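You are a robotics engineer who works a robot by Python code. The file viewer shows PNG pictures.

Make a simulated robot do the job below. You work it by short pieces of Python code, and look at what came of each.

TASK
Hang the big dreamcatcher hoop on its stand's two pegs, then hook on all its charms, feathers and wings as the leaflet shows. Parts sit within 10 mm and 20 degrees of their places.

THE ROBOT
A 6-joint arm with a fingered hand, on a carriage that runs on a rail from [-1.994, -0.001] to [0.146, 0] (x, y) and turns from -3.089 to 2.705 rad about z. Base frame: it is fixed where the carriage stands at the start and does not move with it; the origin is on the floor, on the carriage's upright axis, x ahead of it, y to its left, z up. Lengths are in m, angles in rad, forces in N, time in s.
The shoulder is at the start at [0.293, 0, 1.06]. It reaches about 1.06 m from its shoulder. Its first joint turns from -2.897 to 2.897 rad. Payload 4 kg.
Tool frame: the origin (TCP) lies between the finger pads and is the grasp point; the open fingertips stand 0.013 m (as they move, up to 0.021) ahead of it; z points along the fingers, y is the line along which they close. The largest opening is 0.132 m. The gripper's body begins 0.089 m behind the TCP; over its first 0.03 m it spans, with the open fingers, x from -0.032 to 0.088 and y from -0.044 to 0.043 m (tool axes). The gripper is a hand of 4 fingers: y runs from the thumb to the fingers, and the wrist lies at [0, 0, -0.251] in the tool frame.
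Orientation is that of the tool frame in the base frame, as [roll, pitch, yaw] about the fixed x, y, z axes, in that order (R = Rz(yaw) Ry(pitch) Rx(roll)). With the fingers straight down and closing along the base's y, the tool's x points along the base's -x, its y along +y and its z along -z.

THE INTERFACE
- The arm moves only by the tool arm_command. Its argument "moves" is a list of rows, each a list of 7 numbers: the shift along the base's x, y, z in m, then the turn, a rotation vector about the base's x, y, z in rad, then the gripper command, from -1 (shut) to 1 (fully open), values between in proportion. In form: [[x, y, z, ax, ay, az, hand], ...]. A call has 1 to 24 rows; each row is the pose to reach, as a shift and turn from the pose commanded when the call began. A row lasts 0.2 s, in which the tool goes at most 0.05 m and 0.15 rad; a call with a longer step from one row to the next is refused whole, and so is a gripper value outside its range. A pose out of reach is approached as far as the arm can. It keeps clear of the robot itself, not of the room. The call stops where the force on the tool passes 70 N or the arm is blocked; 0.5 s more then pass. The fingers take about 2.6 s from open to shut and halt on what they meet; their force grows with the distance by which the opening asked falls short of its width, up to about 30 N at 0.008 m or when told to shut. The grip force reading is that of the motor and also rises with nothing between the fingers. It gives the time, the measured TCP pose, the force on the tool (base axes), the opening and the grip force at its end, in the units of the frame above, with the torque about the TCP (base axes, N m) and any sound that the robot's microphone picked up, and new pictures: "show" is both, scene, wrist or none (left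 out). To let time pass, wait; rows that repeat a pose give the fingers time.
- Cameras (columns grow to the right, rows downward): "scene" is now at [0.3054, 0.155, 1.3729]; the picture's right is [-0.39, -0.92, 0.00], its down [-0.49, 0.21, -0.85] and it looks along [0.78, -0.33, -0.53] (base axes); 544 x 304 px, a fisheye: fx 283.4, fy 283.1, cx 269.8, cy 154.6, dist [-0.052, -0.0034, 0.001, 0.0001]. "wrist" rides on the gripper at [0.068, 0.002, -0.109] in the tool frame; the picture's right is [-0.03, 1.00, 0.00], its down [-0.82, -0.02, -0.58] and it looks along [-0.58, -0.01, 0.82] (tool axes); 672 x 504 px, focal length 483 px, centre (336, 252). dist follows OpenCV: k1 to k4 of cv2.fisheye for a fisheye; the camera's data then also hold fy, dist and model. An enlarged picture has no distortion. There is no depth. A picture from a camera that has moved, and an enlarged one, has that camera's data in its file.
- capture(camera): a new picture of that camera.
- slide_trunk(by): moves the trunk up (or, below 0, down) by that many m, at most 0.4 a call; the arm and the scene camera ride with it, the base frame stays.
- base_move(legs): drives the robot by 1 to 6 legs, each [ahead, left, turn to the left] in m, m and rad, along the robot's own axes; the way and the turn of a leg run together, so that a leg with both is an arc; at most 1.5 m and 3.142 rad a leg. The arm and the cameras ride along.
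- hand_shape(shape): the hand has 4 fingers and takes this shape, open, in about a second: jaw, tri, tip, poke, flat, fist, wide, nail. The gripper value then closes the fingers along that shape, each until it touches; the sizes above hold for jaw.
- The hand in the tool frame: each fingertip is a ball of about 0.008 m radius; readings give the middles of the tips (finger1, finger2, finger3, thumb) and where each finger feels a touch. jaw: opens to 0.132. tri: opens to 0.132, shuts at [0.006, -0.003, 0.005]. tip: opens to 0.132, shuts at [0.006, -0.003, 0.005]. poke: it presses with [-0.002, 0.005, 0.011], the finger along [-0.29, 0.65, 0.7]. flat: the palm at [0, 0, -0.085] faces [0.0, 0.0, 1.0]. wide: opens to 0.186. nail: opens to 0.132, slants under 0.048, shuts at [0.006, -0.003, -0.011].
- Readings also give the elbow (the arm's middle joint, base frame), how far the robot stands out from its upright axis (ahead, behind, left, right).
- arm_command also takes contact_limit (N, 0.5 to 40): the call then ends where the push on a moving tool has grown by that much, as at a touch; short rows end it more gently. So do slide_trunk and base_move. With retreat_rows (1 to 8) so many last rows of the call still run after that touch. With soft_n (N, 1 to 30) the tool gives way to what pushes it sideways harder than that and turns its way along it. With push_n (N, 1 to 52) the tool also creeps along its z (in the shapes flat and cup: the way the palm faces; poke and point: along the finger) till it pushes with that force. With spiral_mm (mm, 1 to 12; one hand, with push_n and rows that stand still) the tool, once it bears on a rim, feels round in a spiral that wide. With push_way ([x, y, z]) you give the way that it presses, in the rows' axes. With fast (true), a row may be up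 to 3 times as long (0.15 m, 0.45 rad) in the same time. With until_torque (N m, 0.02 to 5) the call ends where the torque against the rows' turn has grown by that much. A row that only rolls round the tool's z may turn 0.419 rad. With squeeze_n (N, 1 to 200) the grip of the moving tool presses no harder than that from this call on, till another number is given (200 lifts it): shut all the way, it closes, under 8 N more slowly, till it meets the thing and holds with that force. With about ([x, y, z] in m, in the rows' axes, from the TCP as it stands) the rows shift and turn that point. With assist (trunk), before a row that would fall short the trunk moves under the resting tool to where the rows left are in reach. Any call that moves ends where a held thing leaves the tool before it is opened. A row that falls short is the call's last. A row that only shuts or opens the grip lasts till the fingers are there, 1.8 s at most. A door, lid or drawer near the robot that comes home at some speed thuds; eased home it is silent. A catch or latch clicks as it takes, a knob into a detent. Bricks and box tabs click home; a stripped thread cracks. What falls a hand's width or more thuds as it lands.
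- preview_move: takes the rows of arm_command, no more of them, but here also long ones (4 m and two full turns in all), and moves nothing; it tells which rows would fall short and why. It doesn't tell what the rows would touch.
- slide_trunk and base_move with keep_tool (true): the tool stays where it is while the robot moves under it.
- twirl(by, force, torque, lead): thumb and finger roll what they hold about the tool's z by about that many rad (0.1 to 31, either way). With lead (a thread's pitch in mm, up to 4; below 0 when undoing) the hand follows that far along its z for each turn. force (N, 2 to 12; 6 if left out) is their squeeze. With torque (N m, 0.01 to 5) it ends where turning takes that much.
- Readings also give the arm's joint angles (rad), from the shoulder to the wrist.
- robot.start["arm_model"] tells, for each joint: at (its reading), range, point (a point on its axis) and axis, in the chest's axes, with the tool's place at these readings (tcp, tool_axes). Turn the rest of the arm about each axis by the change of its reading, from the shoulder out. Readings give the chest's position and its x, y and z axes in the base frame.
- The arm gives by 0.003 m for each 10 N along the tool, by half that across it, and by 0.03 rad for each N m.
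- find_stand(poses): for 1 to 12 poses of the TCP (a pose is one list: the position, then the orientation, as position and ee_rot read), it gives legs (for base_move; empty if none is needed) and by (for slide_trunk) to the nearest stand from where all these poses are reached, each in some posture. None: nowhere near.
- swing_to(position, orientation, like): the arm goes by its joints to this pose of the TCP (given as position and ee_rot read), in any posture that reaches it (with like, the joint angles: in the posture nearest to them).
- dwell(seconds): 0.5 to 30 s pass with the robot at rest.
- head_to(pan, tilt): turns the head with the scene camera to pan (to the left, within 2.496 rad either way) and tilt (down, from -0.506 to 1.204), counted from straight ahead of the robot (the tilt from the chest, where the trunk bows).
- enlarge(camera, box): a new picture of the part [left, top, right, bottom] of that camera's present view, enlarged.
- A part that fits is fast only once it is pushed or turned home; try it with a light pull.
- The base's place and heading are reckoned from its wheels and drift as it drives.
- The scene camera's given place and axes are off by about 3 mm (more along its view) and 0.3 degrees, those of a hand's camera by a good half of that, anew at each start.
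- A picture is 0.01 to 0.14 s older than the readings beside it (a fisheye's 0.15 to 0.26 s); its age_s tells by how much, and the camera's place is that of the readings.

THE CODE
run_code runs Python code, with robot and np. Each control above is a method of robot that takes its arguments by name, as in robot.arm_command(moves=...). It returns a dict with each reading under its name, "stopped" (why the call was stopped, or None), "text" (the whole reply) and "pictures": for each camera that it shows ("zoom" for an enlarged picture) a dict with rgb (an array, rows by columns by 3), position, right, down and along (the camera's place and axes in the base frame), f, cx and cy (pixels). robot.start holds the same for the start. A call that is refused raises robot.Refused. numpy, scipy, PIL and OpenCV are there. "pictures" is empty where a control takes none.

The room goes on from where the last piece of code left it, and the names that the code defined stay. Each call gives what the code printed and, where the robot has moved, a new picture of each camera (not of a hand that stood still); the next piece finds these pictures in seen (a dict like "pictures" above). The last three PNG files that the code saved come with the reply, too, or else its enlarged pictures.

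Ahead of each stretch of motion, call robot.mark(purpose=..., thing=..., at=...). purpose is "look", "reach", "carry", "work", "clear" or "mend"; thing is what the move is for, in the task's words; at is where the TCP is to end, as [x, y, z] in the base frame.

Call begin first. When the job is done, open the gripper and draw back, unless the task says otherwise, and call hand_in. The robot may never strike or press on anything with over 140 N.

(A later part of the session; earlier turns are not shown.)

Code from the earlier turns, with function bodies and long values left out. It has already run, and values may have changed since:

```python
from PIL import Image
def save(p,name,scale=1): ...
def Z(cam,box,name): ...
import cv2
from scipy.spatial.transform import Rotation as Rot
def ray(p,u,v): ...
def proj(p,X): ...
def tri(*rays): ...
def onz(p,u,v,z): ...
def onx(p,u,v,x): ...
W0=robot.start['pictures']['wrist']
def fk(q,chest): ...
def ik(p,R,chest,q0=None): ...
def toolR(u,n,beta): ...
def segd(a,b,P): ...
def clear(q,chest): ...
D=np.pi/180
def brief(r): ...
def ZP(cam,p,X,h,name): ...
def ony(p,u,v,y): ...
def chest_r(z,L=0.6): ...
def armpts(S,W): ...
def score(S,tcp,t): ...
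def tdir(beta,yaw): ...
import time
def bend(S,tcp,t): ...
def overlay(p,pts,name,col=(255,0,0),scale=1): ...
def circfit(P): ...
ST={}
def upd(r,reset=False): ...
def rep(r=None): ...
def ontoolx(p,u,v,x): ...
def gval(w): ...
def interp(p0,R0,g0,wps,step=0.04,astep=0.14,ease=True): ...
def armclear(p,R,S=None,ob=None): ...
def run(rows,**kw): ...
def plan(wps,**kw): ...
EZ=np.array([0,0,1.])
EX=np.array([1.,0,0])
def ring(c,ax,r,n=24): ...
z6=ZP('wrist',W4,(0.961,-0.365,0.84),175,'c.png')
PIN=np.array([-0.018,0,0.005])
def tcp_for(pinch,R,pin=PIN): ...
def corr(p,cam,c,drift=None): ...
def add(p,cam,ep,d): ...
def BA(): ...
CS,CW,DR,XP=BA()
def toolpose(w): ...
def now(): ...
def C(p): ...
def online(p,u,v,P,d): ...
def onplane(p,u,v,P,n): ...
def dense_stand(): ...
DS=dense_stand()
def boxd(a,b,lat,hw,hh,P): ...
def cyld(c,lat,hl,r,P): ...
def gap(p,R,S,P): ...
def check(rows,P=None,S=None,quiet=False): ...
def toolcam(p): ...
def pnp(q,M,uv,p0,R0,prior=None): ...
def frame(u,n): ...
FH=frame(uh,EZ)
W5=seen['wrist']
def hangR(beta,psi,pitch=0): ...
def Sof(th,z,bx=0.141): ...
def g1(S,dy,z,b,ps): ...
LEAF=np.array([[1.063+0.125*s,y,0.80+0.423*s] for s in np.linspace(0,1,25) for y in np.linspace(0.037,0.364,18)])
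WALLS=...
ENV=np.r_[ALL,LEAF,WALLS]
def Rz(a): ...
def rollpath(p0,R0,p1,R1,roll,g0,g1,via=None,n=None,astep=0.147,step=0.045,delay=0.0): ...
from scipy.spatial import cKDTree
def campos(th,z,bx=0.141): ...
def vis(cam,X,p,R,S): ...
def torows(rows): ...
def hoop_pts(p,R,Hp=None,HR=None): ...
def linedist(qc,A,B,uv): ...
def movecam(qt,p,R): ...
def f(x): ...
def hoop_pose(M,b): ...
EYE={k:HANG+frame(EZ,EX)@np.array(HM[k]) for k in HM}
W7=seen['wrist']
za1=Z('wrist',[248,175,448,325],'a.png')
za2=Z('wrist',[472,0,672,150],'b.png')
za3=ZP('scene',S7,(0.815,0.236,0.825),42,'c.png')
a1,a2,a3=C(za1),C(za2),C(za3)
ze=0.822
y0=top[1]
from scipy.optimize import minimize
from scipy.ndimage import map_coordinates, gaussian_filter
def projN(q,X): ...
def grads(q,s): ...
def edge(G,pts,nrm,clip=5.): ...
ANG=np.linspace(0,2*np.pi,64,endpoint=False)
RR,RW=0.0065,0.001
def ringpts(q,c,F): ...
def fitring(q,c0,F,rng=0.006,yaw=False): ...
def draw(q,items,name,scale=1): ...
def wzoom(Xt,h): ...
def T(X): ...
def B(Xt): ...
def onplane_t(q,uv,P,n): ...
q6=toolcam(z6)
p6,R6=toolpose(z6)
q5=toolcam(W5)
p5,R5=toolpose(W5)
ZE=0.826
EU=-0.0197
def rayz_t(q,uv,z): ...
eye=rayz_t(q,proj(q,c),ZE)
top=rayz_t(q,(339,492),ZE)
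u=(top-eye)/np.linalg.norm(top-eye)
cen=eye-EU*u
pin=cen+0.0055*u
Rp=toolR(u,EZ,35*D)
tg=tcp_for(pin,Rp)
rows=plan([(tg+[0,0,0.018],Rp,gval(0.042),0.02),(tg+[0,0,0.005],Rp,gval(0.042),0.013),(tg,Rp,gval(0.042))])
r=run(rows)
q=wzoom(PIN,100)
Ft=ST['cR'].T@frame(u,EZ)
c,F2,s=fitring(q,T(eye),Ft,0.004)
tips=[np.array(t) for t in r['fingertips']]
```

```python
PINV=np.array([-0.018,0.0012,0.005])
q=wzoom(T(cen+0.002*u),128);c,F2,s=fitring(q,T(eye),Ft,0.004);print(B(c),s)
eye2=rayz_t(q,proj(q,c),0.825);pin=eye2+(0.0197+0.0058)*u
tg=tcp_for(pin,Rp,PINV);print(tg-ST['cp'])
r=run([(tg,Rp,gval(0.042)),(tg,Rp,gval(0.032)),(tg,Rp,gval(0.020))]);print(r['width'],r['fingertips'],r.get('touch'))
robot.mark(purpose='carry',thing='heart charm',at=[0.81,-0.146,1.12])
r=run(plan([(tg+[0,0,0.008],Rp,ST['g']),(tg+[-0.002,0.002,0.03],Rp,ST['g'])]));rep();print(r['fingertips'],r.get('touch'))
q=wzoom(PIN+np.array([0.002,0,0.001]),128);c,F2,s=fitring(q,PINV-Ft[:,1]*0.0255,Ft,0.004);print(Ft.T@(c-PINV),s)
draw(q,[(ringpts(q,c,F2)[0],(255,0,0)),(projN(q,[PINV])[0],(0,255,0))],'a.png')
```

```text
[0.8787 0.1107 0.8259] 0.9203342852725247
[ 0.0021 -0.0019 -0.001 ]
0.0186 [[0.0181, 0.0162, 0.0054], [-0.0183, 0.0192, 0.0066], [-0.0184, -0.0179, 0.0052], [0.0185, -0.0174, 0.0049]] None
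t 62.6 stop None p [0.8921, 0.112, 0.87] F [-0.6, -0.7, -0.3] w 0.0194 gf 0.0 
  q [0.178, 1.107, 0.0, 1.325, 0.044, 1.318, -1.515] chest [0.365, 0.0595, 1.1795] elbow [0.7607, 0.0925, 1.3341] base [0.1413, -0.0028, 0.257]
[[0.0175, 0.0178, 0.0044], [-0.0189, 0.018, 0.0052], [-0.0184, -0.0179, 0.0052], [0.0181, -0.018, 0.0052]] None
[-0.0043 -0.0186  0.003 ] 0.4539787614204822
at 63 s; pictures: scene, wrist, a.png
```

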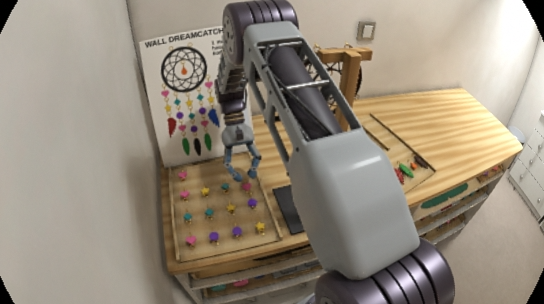

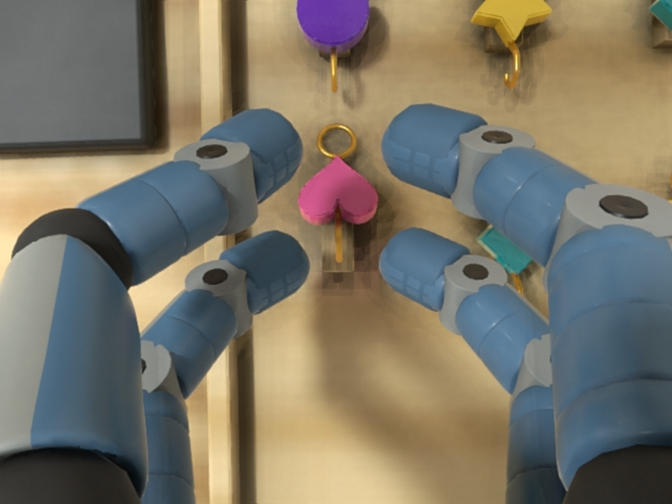

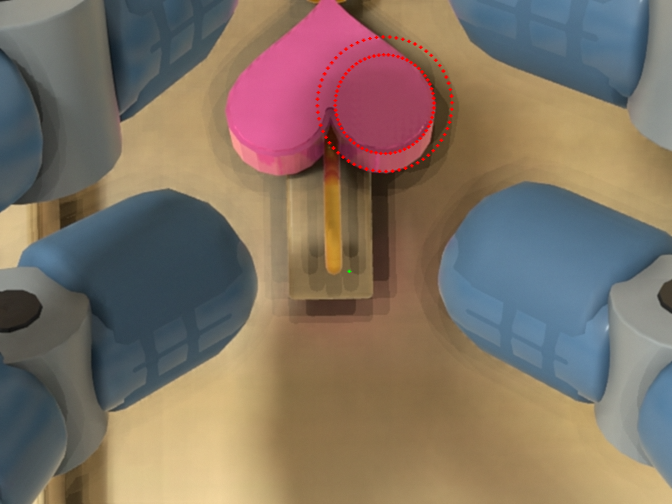

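```python
zq=robot.enlarge(camera='wrist',box=[238,118,438,268])['pictures']['zoom'];q=toolcam(zq)
best=None
for tl in (15,20,25,30,35):
    ut=np.array([np.cos(tl*D),0,np.sin(tl*D)]);nt=np.array([-np.sin(tl*D),0,np.cos(tl*D)])
    c,F2,s=fitring(q,T(rayz_t(toolcam(W0),(337,141),0.815)),ST['cR'].T@frame(ut,nt),0.002);print(tl,B(c),s,proj(q,c+ST['cR'].T@ut*0.0478))
save(zq,'a.png',2)
S7=robot.capture(camera='scene')['pictures']['scene'];zs=ZP('scene',S7,(0.885,0.11,0.83),20,'b.png')
```

```text
15 [0.8572 0.1106 0.8149] 0.9038098353291879 [339.557  487.7328]
20 [0.8582 0.1106 0.8193] 0.9226039091522686 [339.185  487.4287]
25 [0.8592 0.1106 0.824 ] 0.8495942383046219 [338.6558 484.0606]
30 [0.8592 0.1106 0.8217] 0.7153521413711655 [337.9293 463.7084]
35 [0.8566 0.1106 0.817 ] 0.689082236645401 [336.2906 413.5375]
at 63 s; pictures: a.png, b.png
```

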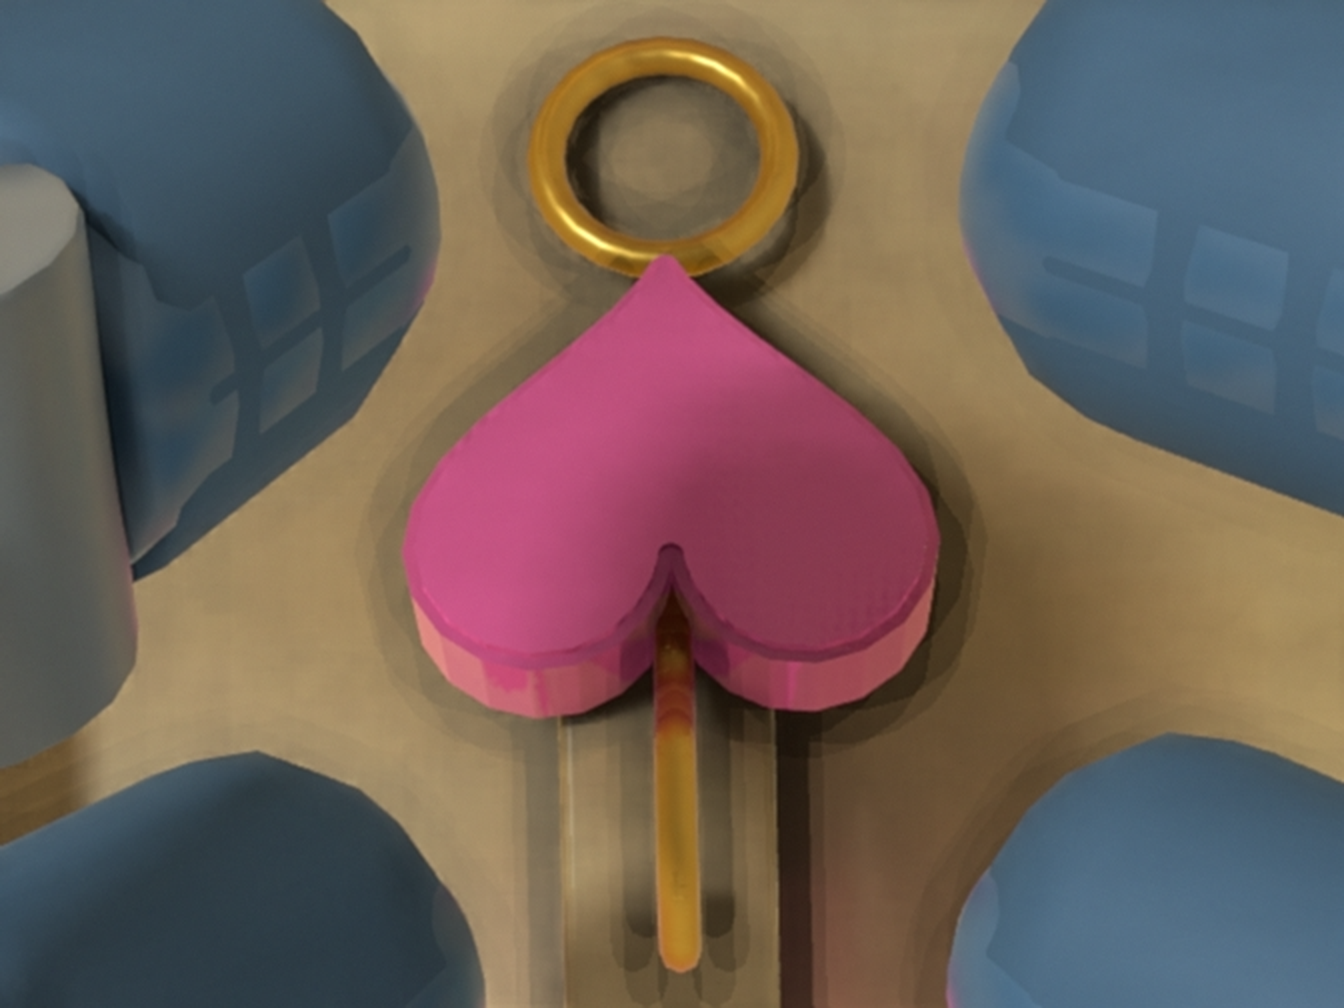

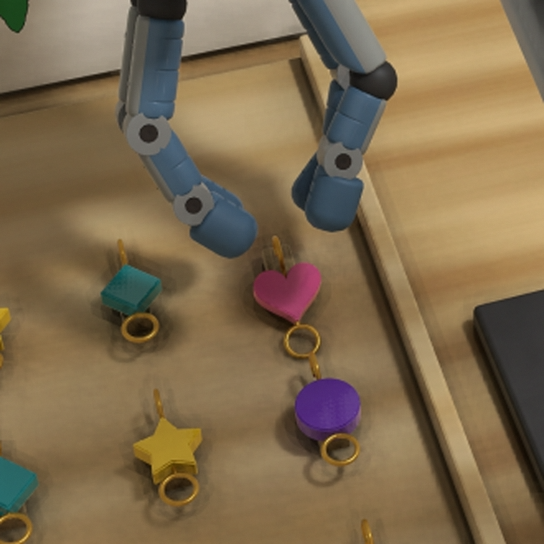

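```python
tl=18.5*D;ut=np.array([np.cos(tl),0,np.sin(tl)]);nt=np.array([-np.sin(tl),0,np.cos(tl)])
c,F2,s=fitring(q,T((0.858,0.1106,0.817)),ST['cR'].T@frame(ut,nt),0.001);eye=B(c);print(eye,s)
eye=rayz_t(q,proj(q,c),0.817);pin=eye+0.0255*ut
PINJ=np.array([-0.018,0.0012,0.002])
Rp=toolR(ut,nt,35*D);tg=tcp_for(pin,Rp,PINJ)
robot.mark(purpose='mend',thing='heart charm',at=list(map(float,tg)))
r=upd(robot.hand_shape(shape='jaw'));ST['g']=1.0
rows=plan([(tg-0.03*Rp[:,2],Rp,gval(0.041),0.01)],astep=0.035)+[(tg-0.03*Rp[:,2],Rp,gval(0.041))];check(rows,ENV)
r=run(rows);rep()
r=run(plan([(tg-0.008*Rp[:,2],Rp,gval(0.041),0.011),(tg,Rp,gval(0.041),0.004)]),contact_limit=3);rep();print(r['fingertips'],r.get('touch'))
Ft=ST['cR'].T@frame(ut,nt)
def inhand(name='a.png',u0=-0.0255,h=128,rng=0.005):
    q=wzoom(PINJ-Ft[:,1]*0.004,h);c,F2,s=fitring(q,PINJ+Ft[:,1]*u0,Ft,rng);print('eye from pinch (r,u,n)',Ft.T@(c-PINJ),'score %.2f'%s)
    draw(q,[(ringpts(q,c,F2)[0],(255,0,0)),(projN(q,[PINJ])[0],(0,255,0))],name);return q,c
q,c=inhand()
S7=robot.capture(camera='scene')['pictures']['scene'];zs=ZP('scene',S7,(0.88,0.11,0.84),20,'b.png')
```

```text
[0.8579 0.1106 0.8181] 0.9234419102431876
11 rows; gaps upper/elbow/fore/hand [0.0504 0.0415 0.0568 0.0646] bend 0.81..1.27 reach 0.671
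t 66.3 stop None p [0.8745, 0.1089, 0.8607] F [-0.4, 0.9, 0.4] w 0.0374 gf 0.0 
  q [0.171, 0.916, 0.0, 1.7, 0.031, 0.815, -1.51] chest [0.3649, 0.0595, 1.1795] elbow [0.7248, 0.0893, 1.4073] base [0.1413, -0.0028, 0.257]
t 68.0 stop None p [0.8657, 0.1082, 0.833] F [0.0, 0.6, 1.9] w 0.0403 gf 0.0 
  q [0.169, 0.962, 0.0, 1.714, 0.033, 0.756, -1.51] chest [0.3648, 0.0595, 1.1795] elbow [0.7319, 0.091, 1.3886] base [0.1413, -0.0028, 0.257]
[[0.0166, 0.028, 0.0052], [-0.0181, 0.0295, 0.0051], [-0.0181, -0.0275, 0.0058], [0.0187, -0.0278, 0.005]] [None, None, [-0.0201, -0.0398, 0.0034], None]
eye from pinch (r,u,n) [-0.0004 -0.0258  0.0007] score 0.89
at 68 s; pictures: scene, wrist, a.png, b.png
```

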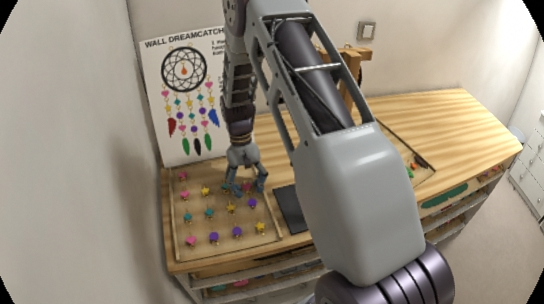

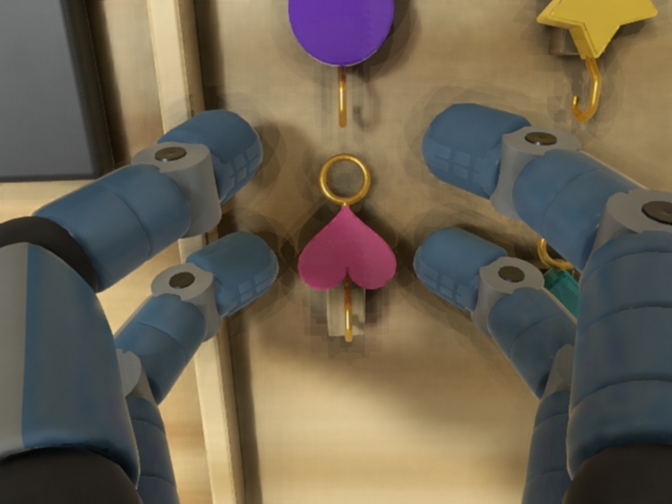

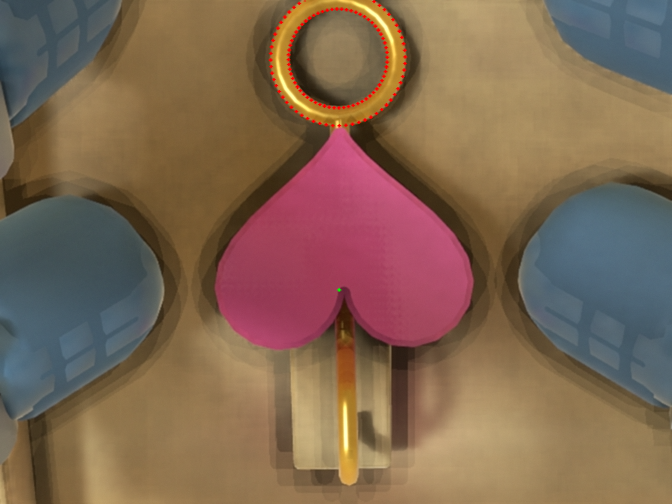

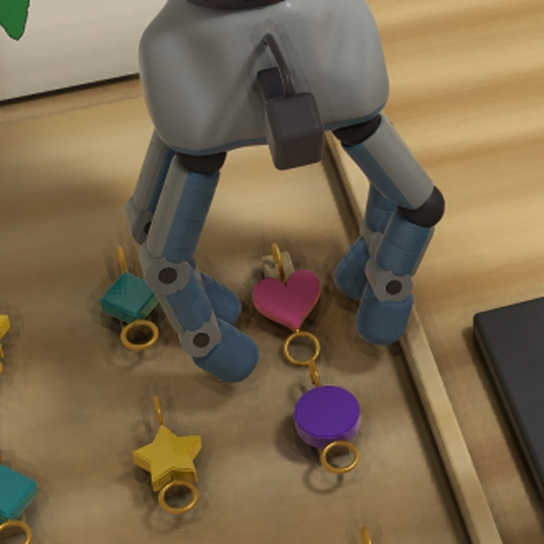

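```python
r=run([(tg,Rp,gval(0.032)),(tg,Rp,gval(0.0262)),(tg,Rp,gval(0.0262))],squeeze_n=5);rep();print(r['fingertips'],r.get('touch'))
q,c=inhand()
```

```text
t 69.6 stop None p [0.8656, 0.1079, 0.8327] F [0.4, -0.1, 0.8] w 0.0259 gf 0.0 
  q [0.171, 0.962, 0.0, 1.714, 0.035, 0.756, -1.511] chest [0.3649, 0.0595, 1.1795] elbow [0.7321, 0.0927, 1.3906] base [0.1413, -0.0028, 0.257]
[[0.0179, 0.0222, 0.0054], [-0.0177, 0.0224, 0.0054], [-0.0181, -0.0218, 0.0066], [0.0186, -0.0213, 0.0044]] [None, None, [-0.0181, -0.0147, 0.0058], None]
eye from pinch (r,u,n) [-0.0009 -0.026   0.0013] score 0.89
at 70 s; pictures: scene, wrist, a.png
```

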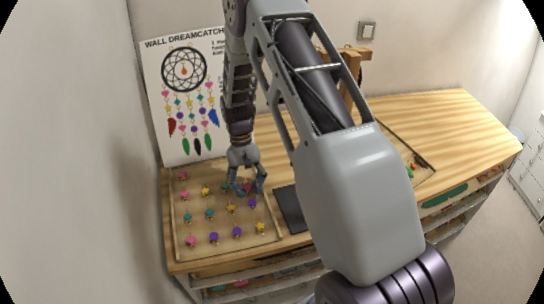

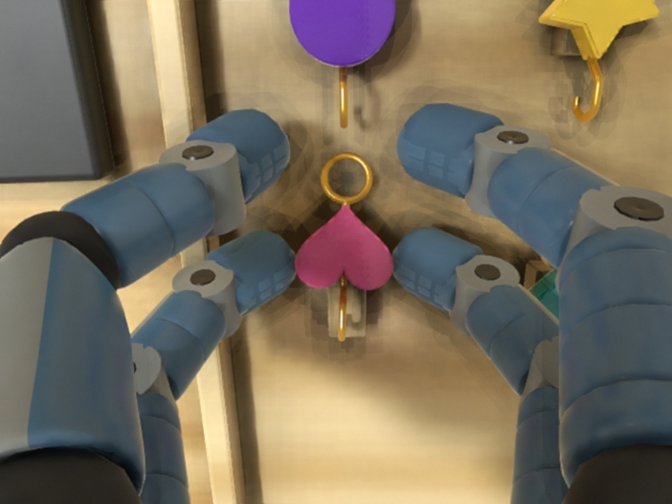

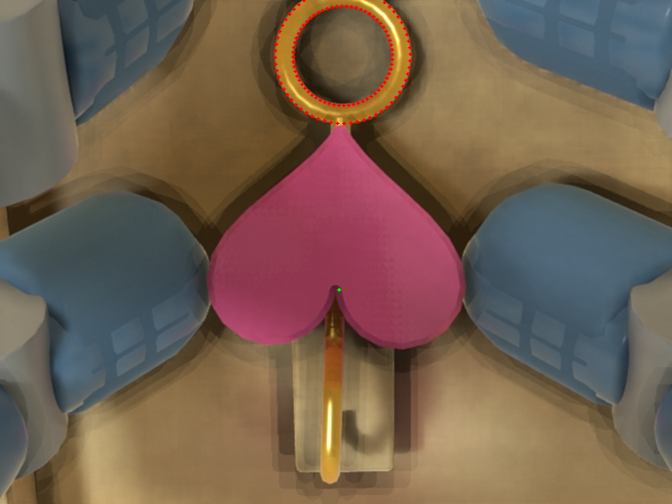

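```python
r=run([(tg,Rp,gval(0.0229))]*3,squeeze_n=5);rep();print(r['fingertips'],r.get('touch'))
q,c=inhand()
```

```text
t 70.7 stop None p [0.8656, 0.108, 0.8328] F [0.9, -0.6, 0.2] w 0.0232 gf 0.1 
  q [0.171, 0.962, 0.0, 1.714, 0.035, 0.756, -1.511] chest [0.3649, 0.0595, 1.1795] elbow [0.7321, 0.0927, 1.3906] base [0.1413, -0.0028, 0.257]
[[0.0174, 0.0188, 0.0049], [-0.0177, 0.0211, 0.0061], [-0.0181, -0.0218, 0.0057], [0.0175, -0.0186, 0.0053]] [None, [-0.0192, 0.0142, 0.0044], [-0.018, -0.0144, 0.0057], None]
eye from pinch (r,u,n) [-0.0016 -0.026   0.0012] score 0.88
at 71 s; pictures: scene, wrist, a.png
```

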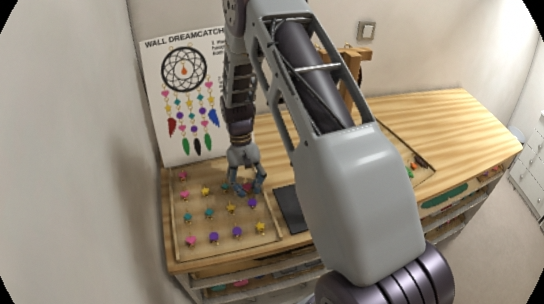

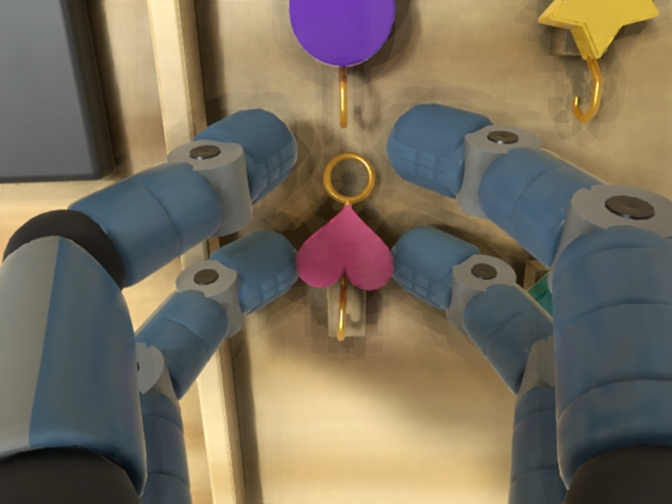

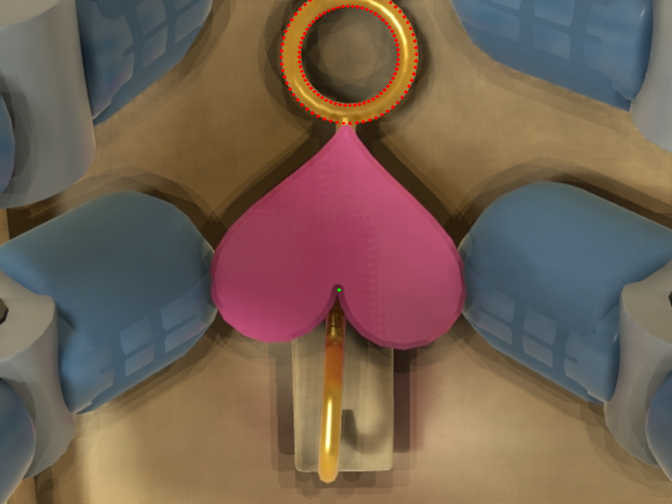

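```python
robot.mark(purpose='carry',thing='heart charm',at=[0.81,-0.146,1.12])
r=run(plan([(tg+0.006*nt,Rp,ST['g']),(tg+[-0.004,0.002,0.03],Rp,ST['g'],0.012)]));rep();print(r['fingertips'],r.get('touch'))
q,c=inhand()
```

```text
t 72.0 stop None p [0.8609, 0.1101, 0.8602] F [-0.3, 0.2, -0.4] w 0.023 gf 0.0 
  q [0.168, 0.897, 0.0, 1.747, 0.035, 0.787, -1.508] chest [0.3649, 0.0595, 1.1795] elbow [0.718, 0.0895, 1.4139] base [0.1413, -0.0028, 0.257]
[[0.0174, 0.0188, 0.0049], [-0.0175, 0.02, 0.0058], [-0.0181, -0.0218, 0.0057], [0.0175, -0.0186, 0.0053]] [None, [-0.0196, 0.0136, 0.0053], [-0.0165, -0.0154, 0.0074], None]
eye from pinch (r,u,n) [-0.0027 -0.026   0.0004] score 0.83
at 72 s; pictures: scene, wrist, a.png
```

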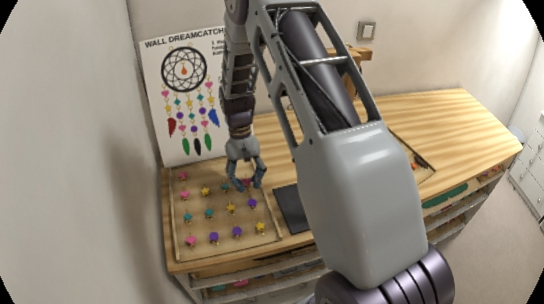

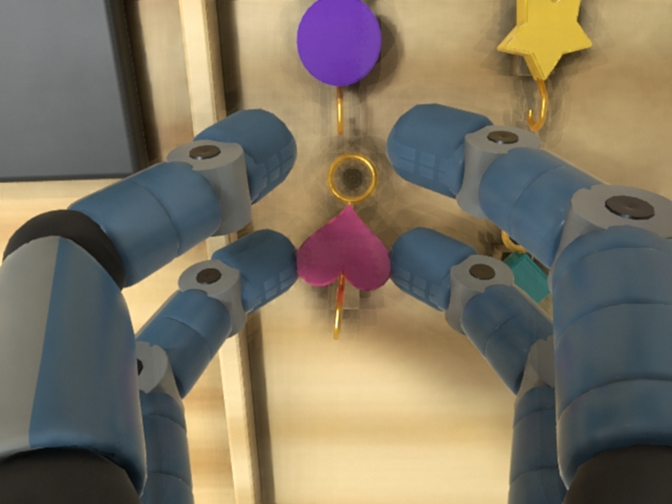

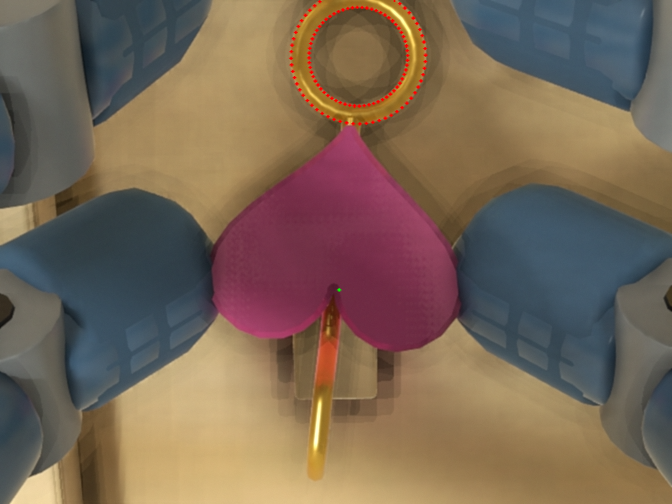

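```python
def hooktop(q,c,F,u0=0.0478):
    """find the hook's top by colour along rays from the eye; returns in-plane angle and pixel"""
    hsv=cv2.cvtColor(np.asarray(q['rgb']).astype('uint8'),cv2.COLOR_RGB2HSV).astype(float);sat=gaussian_filter(hsv[...,1],1.5);best=None
    for a in np.arange(-25,25.01,0.2)*D:
        d=F[:,1]*np.cos(a)+F[:,0]*np.sin(a);l=np.cross(d,F[:,2])
        P=c+np.outer(np.linspace(u0-0.009,u0-0.001,12),d)+F[:,2]*0.003;g=lambda P:map_coordinates(sat,projN(q,P)[0][:,::-1].T-0.5,order=1)
        sc=(g(P)+g(P+l*0.0005)+g(P-l*0.0005)).mean()/3-(g(P+l*0.0018)+g(P-l*0.0018)).mean()/2
        if best is None or sc>best[0]: best=(sc,a)
    return best[1],best[0]
print('angle',hooktop(q,c,Ft)[0]/D,ST['r']['t'])
robot.mark(purpose='mend',thing='heart charm',at=[0.892,0.111,0.845])
Rp=toolR(EX,EZ,35*D);tg=tcp_for((0.9045,0.1107,0.830),Rp,PINJ)
r=run(plan([(tg+[-0.004,0,0.012],Rp,ST['g']),(tg,Rp,ST['g'])]));rep();print(r['fingertips'],r.get('touch'))
q,c=inhand();print('angle',hooktop(q,c,Ft)[0]/D)
```

```text
angle 7.199999999999889 72.0
t 73.3 stop None p [0.8891, 0.1093, 0.8422] F [0.0, 0.3, -0.6] w 0.0234 gf 0.0 
  q [0.185, 1.155, 0.0, 1.307, 0.044, 1.292, -1.524] chest [0.3649, 0.0595, 1.1795] elbow [0.767, 0.0861, 1.3139] base [0.1412, -0.0028, 0.257]
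[[0.0174, 0.0188, 0.0049], [-0.0175, 0.02, 0.0058], [-0.0183, -0.0204, 0.0054], [0.0175, -0.0186, 0.0053]] [None, [-0.0197, 0.0139, 0.0035], [-0.0176, -0.0145, 0.0048], None]
eye from pinch (r,u,n) [-0.003  -0.0257  0.0009] score 0.87
angle 6.999999999999886
at 73 s; pictures: scene, wrist, a.png
```

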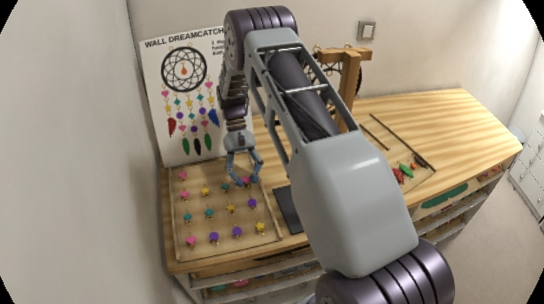

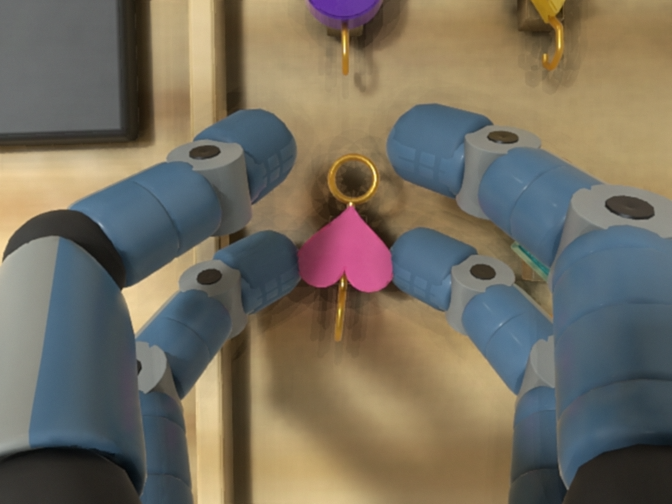

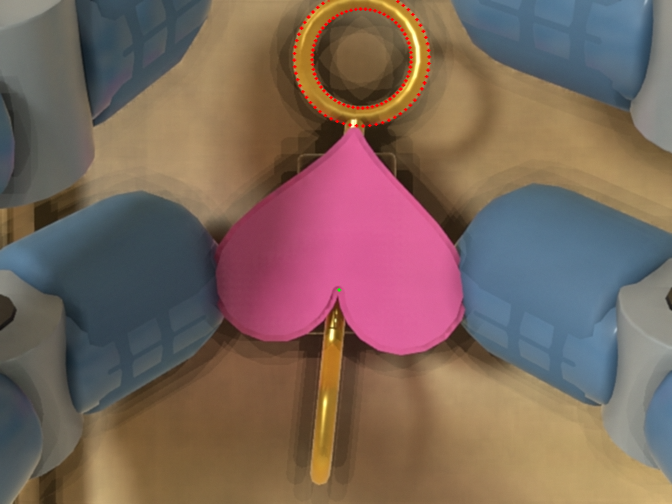

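```python
XH=0.790
HOOP=np.array([[XH+s*0.006,-0.0645+r_*np.cos(a),1.1905+r_*np.sin(a)] for a in np.linspace(0,2*np.pi,60) for s in (-1,1) for r_ in (0.0845,0.06,0.036)]+[EYE[k]+[0,0.0075*np.cos(a),0.0075*np.sin(a)] for k in ('b1','b2','b3','b4','b5') for a in np.linspace(0,6.28,8)])
HUNG=[]
def obst(): return np.concatenate([DS,HOOP,LEAF,WALLS]+HUNG)
def handpts(w):
    h=w/2+0.008;P=[]
    for x in (-0.018,0.018):
        for s in (-1,1):
            K=np.array([[x,s*h,0.005],[x,s*(h+0.011),-0.016],[x,s*(h*0.6+0.028),-0.045],[x,s*0.029,-0.088]])
            for a,b in zip(K[:-1],K[1:]): P+=[(*(a+(b-a)*t),0.0105) for t in (0,0.33,0.66)]
    P+=[(x,y,z,0.02) for x in (-0.017,0.017) for y in (-0.026,0,0.026) for z in (-0.1,-0.125)]+[(0.07,0,-0.112,0.025),(-0.04,0,-0.12,0.015)]
    return np.array(P)
def handgap(rows,extra=None,P=None):
    tr=cKDTree(obst() if P is None else P);o=[]
    for p,R,g in rows:
        H=handpts((g+1)/2*0.132)
        if extra is not None: H=np.r_[H,extra]
        X=p+H[:,:3]@R.T;o.append(min((tr.query(X)[0]-H[:,3]).min(),(X[:,2]-H[:,3]).min()-0.812+0.02))
    return np.array(o)
HELD={}
def sethold(c,F,a,top=0.0478,pts=None):
    F=F@Rz(-a);HELD['F']=F;HELD['apex']=c+F[:,1]*(top-0.001)   # centre line of the hook's apex, tool frame
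    HELD['pts']=np.array([(*(c+F[:,1]*u_),r_) for u_,r_ in (pts or ((0,0.008),(0.02,0.014),(0.042,0.007)))])
def hpose(Ec,psi,pitch,du,dn,dz=0.0):
    """tool pose that puts the hook's apex du above and dn in front of the eye's centre"""
    n=np.array([np.cos(psi),np.sin(psi),0]);Fh=frame(EZ*np.cos(pitch)-n*np.sin(pitch),n*np.cos(pitch)+EZ*np.sin(pitch));R=Fh@HELD['F'].T
    return np.array(Ec)+EZ*du+n*dn-R@HELD['apex'],R
def choose(Ec,psis=(0,5,10,15,20,25,30,35),want=0.035,S=None):
    P=obst();res=[]
    for ps in psis:
        for pt_ in (-5,0,4,8,12):
            o=np.array([gap(*hpose(Ec,ps*D,pt_*D,du,dn),ST['S'] if S is None else S,P) for du,dn in ((0.003,0.025),(-0.005,-0.002),(-0.005,0.035))])
            if o[:,4].max()>1.975 or o[:,5].max()>0.79: continue
            res.append((min(o[:,:4].min(),want)*1000-abs(ps)*0.25-abs(pt_)*0.8,ps,pt_,o[:,:4].min(),o[:,4].max()))
    res.sort(reverse=True);print('yaw %d pitch %d gap %.3f bend %.2f'%res[0][1:]);return res[0][1]*D,res[0][2]*D
def transit(p1,R1,roll,g1,extra=None,ntry=60,seed=0,lift=None,want=0.03,nmax=24):
    """search via points for a smooth rolling path with room for arm and hand"""
    rs=np.random.RandomState(seed);p0,R0,g0=ST['cp'],ST['cR'],ST['g'];P=obst();P=P[(P[:,0]<1.2)&(P[:,1]<0.385)];best=None
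    def ev(v):
        rows=rollpath(p0,R0,p1,R1,roll,g0,g1,via=[p0+v[0],p1+v[1]],astep=0.145)
        if len(rows)>nmax+8: return -9,rows,0,0
        c=check(rows,P,quiet=True);h=handgap(rows,extra);n=len(rows)
        lim=np.minimum(0.025,np.minimum(h[0]+0.004*np.arange(n),h[-1]+0.003*np.arange(n)[::-1]))
        L=sum(np.linalg.norm(a[0]-b[0]) for a,b in zip(rows[1:],rows[:-1]))
        s=min(c[:,:4].min(),want,c[-1,:4].min())+min(0,(h-lim).min())*2-0.03*L-max(0,c[:,4].max()-1.975)*0.5-max(0,c[:,5].max()-0.788)*2-0.004*max(0,n-nmax)
        return s,rows,c,h
    v=np.array(lift,float);best=(ev(v),v)
    for i in range(ntry):
        v=best[1]+rs.randn(2,3)*0.03*(1-0.7*i/ntry);e=ev(v)
        if e[0]>best[0][0]: best=(e,v)
    s,rows,c,h=best[0];print(len(rows),'rows; arm gaps',c[:,:4].min(0),'bend %.2f..%.2f reach %.3f'%(c[:,4].min(),c[:,4].max(),c[:,5].max()),'hand gap mid %.3f ends %.3f %.3f'%(h[3:-3].min(),h[0],h[-1]),'via',best[1].round(2).tolist())
    return rows,c,h
a,_=hooktop(q,c,Ft);sethold(c,Ft,a)
print(proj(q,HELD['apex']))
Ec=EYE['b1'];PSI,PIT=choose(Ec)
p1,R1=hpose(Ec,PSI,PIT,0.003,0.022)
t0=time.time();rows,cc,hh=transit(p1,R1,np.pi,ST['g'],HELD['pts'],lift=[[-0.02,0.02,0.3],[0.07,0.1,0.05]]);print(time.time()-t0)
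print(np.array([r_[0] for r_ in rows]).round(3)[::2],hh.round(3))
```

```text
[319.4569 476.5252]
yaw 10 pitch 0 gap 0.048 bend 1.95
21 rows; arm gaps [0.0348 0.0332 0.0419 0.0546] bend 1.31..1.93 reach 0.693 hand gap mid 0.011 ends 0.041 0.000 via [[-0.05, -0.02, 0.12], [0.03, 0.09, -0.07]]
9.864217519760132
[[ 0.884  0.106  0.859]
 [ 0.873  0.096  0.892]
 [ 0.865  0.08   0.923]
 [ 0.859  0.059  0.953]
 [ 0.855  0.035  0.98 ]
 [ 0.851  0.008  1.006]
 [ 0.848 -0.02   1.03 ]
 [ 0.844 -0.05   1.053]
 [ 0.839 -0.08   1.075]
 [ 0.833 -0.11   1.096]
 [ 0.824 -0.138  1.116]] [0.041 0.056 0.071 0.086 0.1   0.115 0.119 0.105 0.09  0.076 0.064 0.054 0.046 0.038 0.028 0.02  0.016 0.011 0.007 0.004 0.   ]
at 73 s; pictures: none, as the robot has not moved
```

```python
def hframe(A):
    psi,pitch,roll=A;n=np.array([np.cos(psi),np.sin(psi),0]);return frame(EZ*np.cos(pitch)-n*np.sin(pitch),n*np.cos(pitch)+EZ*np.sin(pitch))@Rz(roll),n
def hpose(Ec,A,du,dn,dz=0.0):
    """tool pose with the hook's apex du along the part's up, dn in front of and dz above the eye's centre"""
    Fh,n=hframe(A);R=Fh@HELD['F'].T
    return np.array(Ec)+Fh[:,1]*du+n*dn+EZ*dz-R@HELD['apex'],R
def choose(Ec,w,psis=range(-20,36,5),rolls=(0,),want=0.035,S=None,pits=(-5,0,4,8,12),show=1):
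    P=obst();Pn=P[np.linalg.norm(P-Ec,axis=1)<0.2];P=P[(P[:,0]<1.2)&(P[:,1]<0.385)];res=[]
    for ps in psis:
      for ro in rolls:
        for pt_ in pits:
            A=np.array([ps,pt_,ro])*D;poses=[hpose(Ec,A,0.003,0.025),hpose(Ec,A,0.003,-0.002),hpose(Ec,A,0,-0.001,-0.004),hpose(Ec,A,0,0.03,-0.004)]
            o=np.array([gap(*q_,ST['S'] if S is None else S,P) for q_ in poses])
            if o[:,4].max()>1.975 or o[:,5].max()>0.79: continue
            h=handgap([(*poses[1],gval(w)),(*poses[2],gval(w+0.007))],P=Pn).min()
            res.append((min(o[:,:4].min(),want)*1000+min(h,0.003)*3000-abs(ps)*0.25-abs(pt_)*0.8-abs(ro)*0.35,ps,pt_,ro,o[:,:4].min(),o[:,4].max(),h))
    res.sort(reverse=True)
    for x in res[:show]: print('yaw %d pitch %d roll %d gap %.3f bend %.2f fingers %.4f'%x[1:])
    return np.array(res[0][1:4])*D
A=choose(Ec,0.026,rolls=(0,-10,-15,-20,-25,10,20),show=5)
p1,R1=hpose(Ec,A,0.003,0.022)
rows,cc,hh=transit(p1,R1,np.pi,ST['g'],HELD['pts'],lift=[[-0.03,-0.01,0.15],[0.08,0.06,-0.04]],ntry=30)
print(hh.round(3))
```

```text
yaw 0 pitch 8 roll 10 gap 0.056 bend 1.92 fingers -0.0041
yaw -20 pitch 8 roll -25 gap 0.056 bend 1.91 fingers -0.0007
yaw -5 pitch 4 roll 0 gap 0.050 bend 1.96 fingers -0.0060
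yaw -20 pitch 12 roll -25 gap 0.052 bend 1.84 fingers 0.0003
yaw 15 pitch 0 roll 0 gap 0.055 bend 1.90 fingers -0.0065
21 rows; arm gaps [0.0315 0.0307 0.0333 0.0587] bend 1.30..1.91 reach 0.707 hand gap mid 0.031 ends 0.042 0.006 via [[-0.07, -0.02, 0.13], [0.09, 0.05, -0.07]]
[0.042 0.058 0.073 0.088 0.103 0.118 0.111 0.098 0.087 0.079 0.073 0.065 0.058 0.053 0.048 0.044 0.037 0.031 0.024 0.016 0.006]
at 73 s; pictures: none, as the robot has not moved
```

```python
wt=toolcam(W0)
for v,x in (((208,276),-0.008),((482,271),-0.008),((204,151),0.028),((503,136),0.028),((629,206),0.029)): print(onx(wt,*v,x))
RIM=np.array([[XH+s*0.006,-0.0642+r_*np.cos(a),1.1905+r_*np.sin(a)] for a in np.linspace(0,2*np.pi,300) for s in (-1,0,1) for r_ in (0.0845,0.076)])
tr=cKDTree(RIM)
for A_ in ((0,4,0),(0,4,-15),(0,4,-25),(-15,6,-15),(-15,6,-25),(-25,8,-20),(-30,8,-10),(0,4,-35),(15,0,-35)):
    out=[]
    for pose,w in ((hpose(Ec,np.array(A_)*D,0.003,-0.002),0.026),(hpose(Ec,np.array(A_)*D,0,-0.001,-0.004),0.034)):
        H=handpts(w);X=pose[0]+H[:,:3]@pose[1].T;d=tr.query(X)[0];i=d[:36].argmin();out.append((round(d[i],4),H[i,:3].round(3).tolist()))
    print(A_,out)
```

```text
[-0.008  -0.0342 -0.0136]
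[-0.008   0.0359 -0.0139]
[ 0.028  -0.0276 -0.0179]
[ 0.028   0.035  -0.0139]
[ 0.029   0.0454 -0.0457]
(0, 4, 0) [(np.float64(0.0023), [-0.018, -0.021, 0.005]), (np.float64(0.0028), [-0.018, -0.025, 0.005])]
(0, 4, -15) [(np.float64(0.0032), [-0.018, -0.025, -0.002]), (np.float64(0.0042), [-0.018, -0.032, -0.009])]
(0, 4, -25) [(np.float64(0.0036), [-0.018, -0.028, -0.009]), (np.float64(0.0073), [-0.018, -0.032, -0.009])]
(-15, 6, -15) [(np.float64(0.0046), [-0.018, -0.025, -0.002]), (np.float64(0.0086), [-0.018, -0.029, -0.002])]
(-15, 6, -25) [(np.float64(0.0083), [-0.018, -0.025, -0.002]), (np.float64(0.0131), [-0.018, -0.029, -0.002])]
(-25, 8, -20) [(np.float64(0.0095), [-0.018, -0.025, -0.002]), (np.float64(0.0143), [-0.018, -0.029, -0.002])]
(-30, 8, -10) [(np.float64(0.007), [-0.018, -0.021, 0.005]), (np.float64(0.0116), [-0.018, -0.025, 0.005])]
(0, 4, -35) [(np.float64(0.0075), [-0.018, -0.028, -0.009]), (np.float64(0.0124), [-0.018, -0.036, -0.016])]
(15, 0, -35) [(np.float64(0.0014), [-0.018, -0.032, -0.016]), (np.float64(0.0061), [-0.018, -0.036, -0.016])]
at 73 s; pictures: none, as the robot has not moved
```

```python
def handpts(w):
    h=w/2+0.008;P=[]
    for x in (-0.018,0.018):
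        for s in (-1,1):
            K=np.array([[x,s*h,0.005],[x,s*(h+0.013),-0.014],[x,s*(h*0.7+0.030),-0.046],[x,s*0.029,-0.088]])
            for a,b in zip(K[:-1],K[1:]): P+=[(*(a+(b-a)*t),0.0095) for t in (0,0.33,0.66)]
    P+=[(x,y,z,0.02) for x in (-0.017,0.017) for y in (-0.026,0,0.026) for z in (-0.1,-0.125)]+[(0.07,0,-0.112,0.025),(-0.04,0,-0.12,0.015)]
    return np.array(P)
HOOP=np.r_[HOOP,RIM[::2]]
def choose(Ec,w,psis=range(-30,36,5),rolls=(0,),want=0.035,S=None,pits=(-5,0,4,8,12),show=1):
    P=obst();Pn=P[np.linalg.norm(P-Ec,axis=1)<0.2];Pn=Pn[np.linalg.norm(Pn-Ec,axis=1)>0.009];P=P[(P[:,0]<1.2)&(P[:,1]<0.385)];res=[]
    for ps in psis:
      for ro in rolls:
        for pt_ in pits:
            A=np.array([ps,pt_,ro])*D;poses=[hpose(Ec,A,0.003,0.025),hpose(Ec,A,0.001,-0.002),hpose(Ec,A,0,-0.001,-0.004),hpose(Ec,A,0,0.03,-0.004)]
            o=np.array([gap(*q_,ST['S'] if S is None else S,P) for q_ in poses])
            if o[:,4].max()>1.975 or o[:,5].max()>0.79: continue
            h=handgap([(*poses[1],gval(w)),(*poses[2],gval(w+0.006))],P=Pn).min()
            res.append((min(o[:,:4].min(),want)*1000+min(h,0.002)*8000-abs(ps)*0.25-abs(pt_)*0.8-abs(ro)*0.35,ps,pt_,ro,o[:,:4].min(),o[:,4].max(),h))
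    res.sort(reverse=True)
    for x in res[:show]: print('yaw %d pitch %d roll %d gap %.3f bend %.2f fingers %.4f'%x[1:])
    return np.array(res[0][1:4])*D
A=choose(Ec,0.025,rolls=(-15,-20,-25,-30),psis=range(-30,1,5),show=4)
p1,R1=hpose(Ec,A,0.003,0.022)
rows,cc,hh=transit(p1,R1,np.pi,ST['g'],HELD['pts'],lift=[[-0.04,-0.01,0.15],[0.09,0.03,-0.04]],ntry=30)
print(hh.round(3))
def go(rows,cc=None,**kw):
    if cc is not None: assert cc[:,:4].min()>0.012,'gap'
    if len(rows)<=24:
        pv=robot.preview_move(moves=torows(rows));assert 'every row is in reach' in pv['text'],pv['text']
    return run(rows,**kw)
robot.mark(purpose='carry',thing='heart charm',at=list(map(float,hpose(Ec,A,0,0,-0.004)[0])))
r=go(rows+rows[-1:] if len(rows)<24 else rows,cc);rep();print(r.get('touch'))
```

```text
yaw -15 pitch 8 roll -30 gap 0.057 bend 1.90 fingers 0.0023
yaw -30 pitch 8 roll -20 gap 0.054 bend 1.93 fingers 0.0026
yaw -25 pitch 8 roll -25 gap 0.055 bend 1.93 fingers 0.0028
yaw -20 pitch 8 roll -30 gap 0.056 bend 1.92 fingers 0.0038
26 rows; arm gaps [0.0347 0.0337 0.0312 0.0572] bend 1.29..1.89 reach 0.700 hand gap mid 0.028 ends 0.038 0.014 via [[-0.08, -0.02, 0.12], [0.06, 0.03, -0.08]]
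[0.038 0.05  0.061 0.073 0.084 0.096 0.108 0.115 0.102 0.089 0.077 0.067 0.06  0.054 0.048 0.044 0.04  0.04  0.039 0.035 0.031 0.029 0.028 0.026
 0.02  0.014]
t 79.4 stop None p [0.8237, -0.1688, 1.12] F [-0.2, -0.4, 0.3] w 0.0227 gf 0.1 
  q [0.585, 0.845, 0.0, 1.246, -0.29, 1.888, 1.77] chest [0.3649, 0.0595, 1.1795] elbow [0.6911, -0.0514, 1.4305] base [0.1413, -0.0028, 0.257]
[None, [-0.019, 0.0138, 0.0042], [-0.0174, -0.0142, 0.0056], None]
at 79 s; pictures: scene, wrist
```

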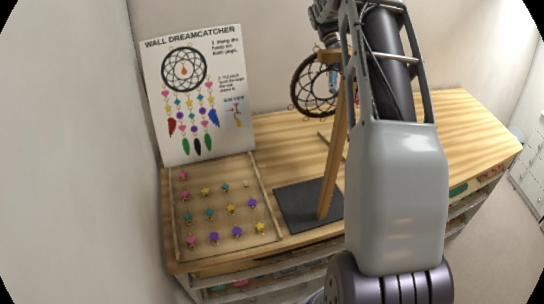

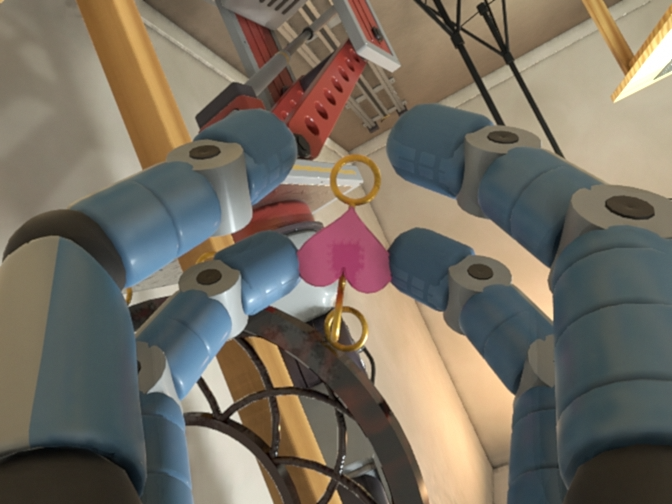

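```python
HOOKP=np.array([(0.0125,0),(0.0175,0.0055),(0.024,0.0057),(0.0271,0),(0.024,-0.0042),(0.0215,-0.0043)])-[0.0271,0]
def hookline(n=6):
    P=np.concatenate([np.linspace(a,b,n,endpoint=False) for a,b in zip(HOOKP[:-1],HOOKP[1:])]);return HELD['apex']+np.outer(P[:,0],HELD['F'][:,1])+np.outer(P[:,1],HELD['F'][:,2])
def refit_held(rng=0.003):
    F=HELD['F'];c0=HELD['apex']-F[:,1]*0.0468
    q=wzoom(c0+F[:,1]*0.02,144);c,_,s=fitring(q,c0,F,rng);a,sa=hooktop(q,c,F)
    return q,c,s,a,sa
def aim(Ec,name='a.png',yaw=False,rng=0.007,h=56):
    q=wzoom(HELD['apex']-HELD['F'][:,1]*0.004,h);Fw=ST['cR'].T@frame(EZ,EX)
    c,F2,s=fitring(q,T(Ec),Fw,rng,yaw);E_=B(c);Fh=ST['cR']@HELD['F']
    print('eye',E_,'vs expected',(E_-Ec).round(4),'score %.2f'%s,'ring yaw %.0f'%(np.arctan2((ST['cR']@F2)[1,2],(ST['cR']@F2)[0,2])/D),'| apex-eye (r,u,n)',(Fh.T@(B(HELD['apex'])-E_)).round(4))
    draw(q,[(ringpts(q,c,F2)[0][::2],(255,0,0)),(projN(q,hookline(3))[0],(0,0,255))],name);return q,E_
q,c,s,a,sa=refit_held();print(Ft.T@(c-PINJ),s,a/D,sa)
q,E_=aim(Ec)
```

```text
[-0.0035 -0.0254  0.0012] 0.9483596646340076 -8.600000000000058 76.06142939172042
eye [ 0.7959 -0.148   1.1485] vs expected [ 0.004  -0.0019  0.0013] score 0.90 ring yaw -0 | apex-eye (r,u,n) [0.0026 0.0002 0.0173]
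at 79 s; pictures: a.png
```

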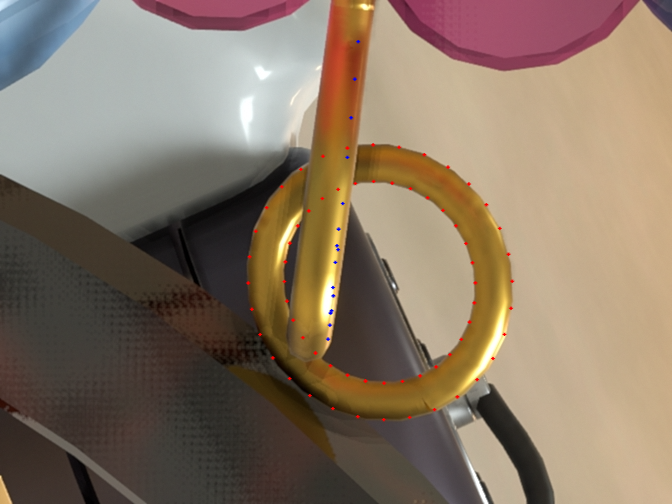

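```python
def fithook(q,rng=0.002):
    """shift the held hook's model sideways and along, to the picture's edges"""
    F=HELD['F'];ap=HELD['apex'];px=q['f']/np.linalg.norm(ap-q['position'])*0.001;G=grads(q,0.13*px)
    P=np.concatenate([np.linspace(a,b,10,endpoint=False) for a,b in zip(HOOKP[:3],HOOKP[1:4])])[4:];wgt=(P[:,0]+0.027)/0.027
    def sc(x):
        X=ap+np.outer(P[:,0]+x[1]*1e-3,F[:,1])+np.outer(P[:,1],F[:,2])+np.outer(x[0]*1e-3+(x[2]*1e-3)*(1-wgt),F[:,0]);uv,z=projN(q,X);t=uv[-1]-uv[0];t/=np.linalg.norm(t);n=np.array([t[1],-t[0]]);w=(q['f']*0.001/z)[:,None]
        s=edge(G,np.r_[uv+w*n,uv-w*n],np.tile(n,(2*len(uv),1))).mean()
        a0,z0=projN(q,ap+F[:,0]*x[0]*1e-3+F[:,1]*x[1]*1e-3);an=np.linspace(-1.1,1.1,9);nn=np.outer(np.cos(an),t)+np.outer(np.sin(an),n)
        return -(s+0.35*edge(G,a0+nn*q['f']*0.001/z0,nn).mean())+0.01*x[1]**2
    c=sorted((sc((i,j,k)),i,j,k) for i in np.arange(-rng*1e3,rng*1e3+.01,0.2) for j in (-0.8,-0.4,0,0.4,0.8) for k in (-1,0,1))[0];x=np.array(c[1:],float)
    x=minimize(sc,x,method='Nelder-Mead',options=dict(initial_simplex=np.r_[[x],x+np.eye(3)*0.2],xatol=0.02)).x
    HELD['apex']=ap+F[:,0]*x[0]*1e-3+F[:,1]*x[1]*1e-3;return x[:2],-sc(x)
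def aim(Ec,name='a.png',yaw=False,rng=0.007,h=56,hook=True):
    q=wzoom(HELD['apex']-HELD['F'][:,1]*0.004,h);Fw=ST['cR'].T@frame(EZ,EX)
    if hook: print('hook shift mm',*fithook(q))
    c,F2,s=fitring(q,T(Ec),Fw,rng,yaw);E_=B(c);Fh=ST['cR']@HELD['F']
    print('eye',E_,'vs expected',(E_-Ec).round(4),'score %.2f'%s,'ring yaw %.0f'%(np.arctan2((ST['cR']@F2)[1,2],(ST['cR']@F2)[0,2])/D),'| apex-eye (r,u,n)',(Fh.T@(B(HELD['apex'])-E_)).round(4))
    draw(q,[(ringpts(q,c,F2)[0][::2],(255,0,0)),(projN(q,hookline(3))[0],(0,0,255))],name);return q,E_
q,E_=aim(Ec,'b.png')
g=ST['g'];rows=plan([(*hpose(E_,A,0.003,0.012),g,0.004),(*hpose(E_,A,0.003,0.008),g,0.004)])
r=run(rows+rows[-1:]);rep()
q,E_=aim(E_,rng=0.003)
```

```text
hook shift mm [0.7295 0.0417] 1.2036313727620076
eye [ 0.7958 -0.1479  1.1485] vs expected [ 0.0039 -0.0019  0.0013] score 0.89 ring yaw -0 | apex-eye (r,u,n) [0.0033 0.0002 0.0173]
t 80.7 stop None p [0.8159, -0.168, 1.1224] F [-0.2, 0.5, -0.8] w 0.0227 gf 0.1 
  q [0.588, 0.824, 0.0, 1.285, -0.291, 1.871, 1.772] chest [0.3649, 0.0595, 1.1795] elbow [0.681, -0.0486, 1.4398] base [0.1413, -0.0028, 0.257]
hook shift mm [ 0.4726 -0.0635] 1.2820632869565507
eye [ 0.7944 -0.1473  1.1487] vs expected [-0.0014  0.0007  0.0002] score 0.92 ring yaw 0 | apex-eye (r,u,n) [0.001  0.0015 0.0094]
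at 81 s; pictures: scene, wrist, b.png, a.png
```

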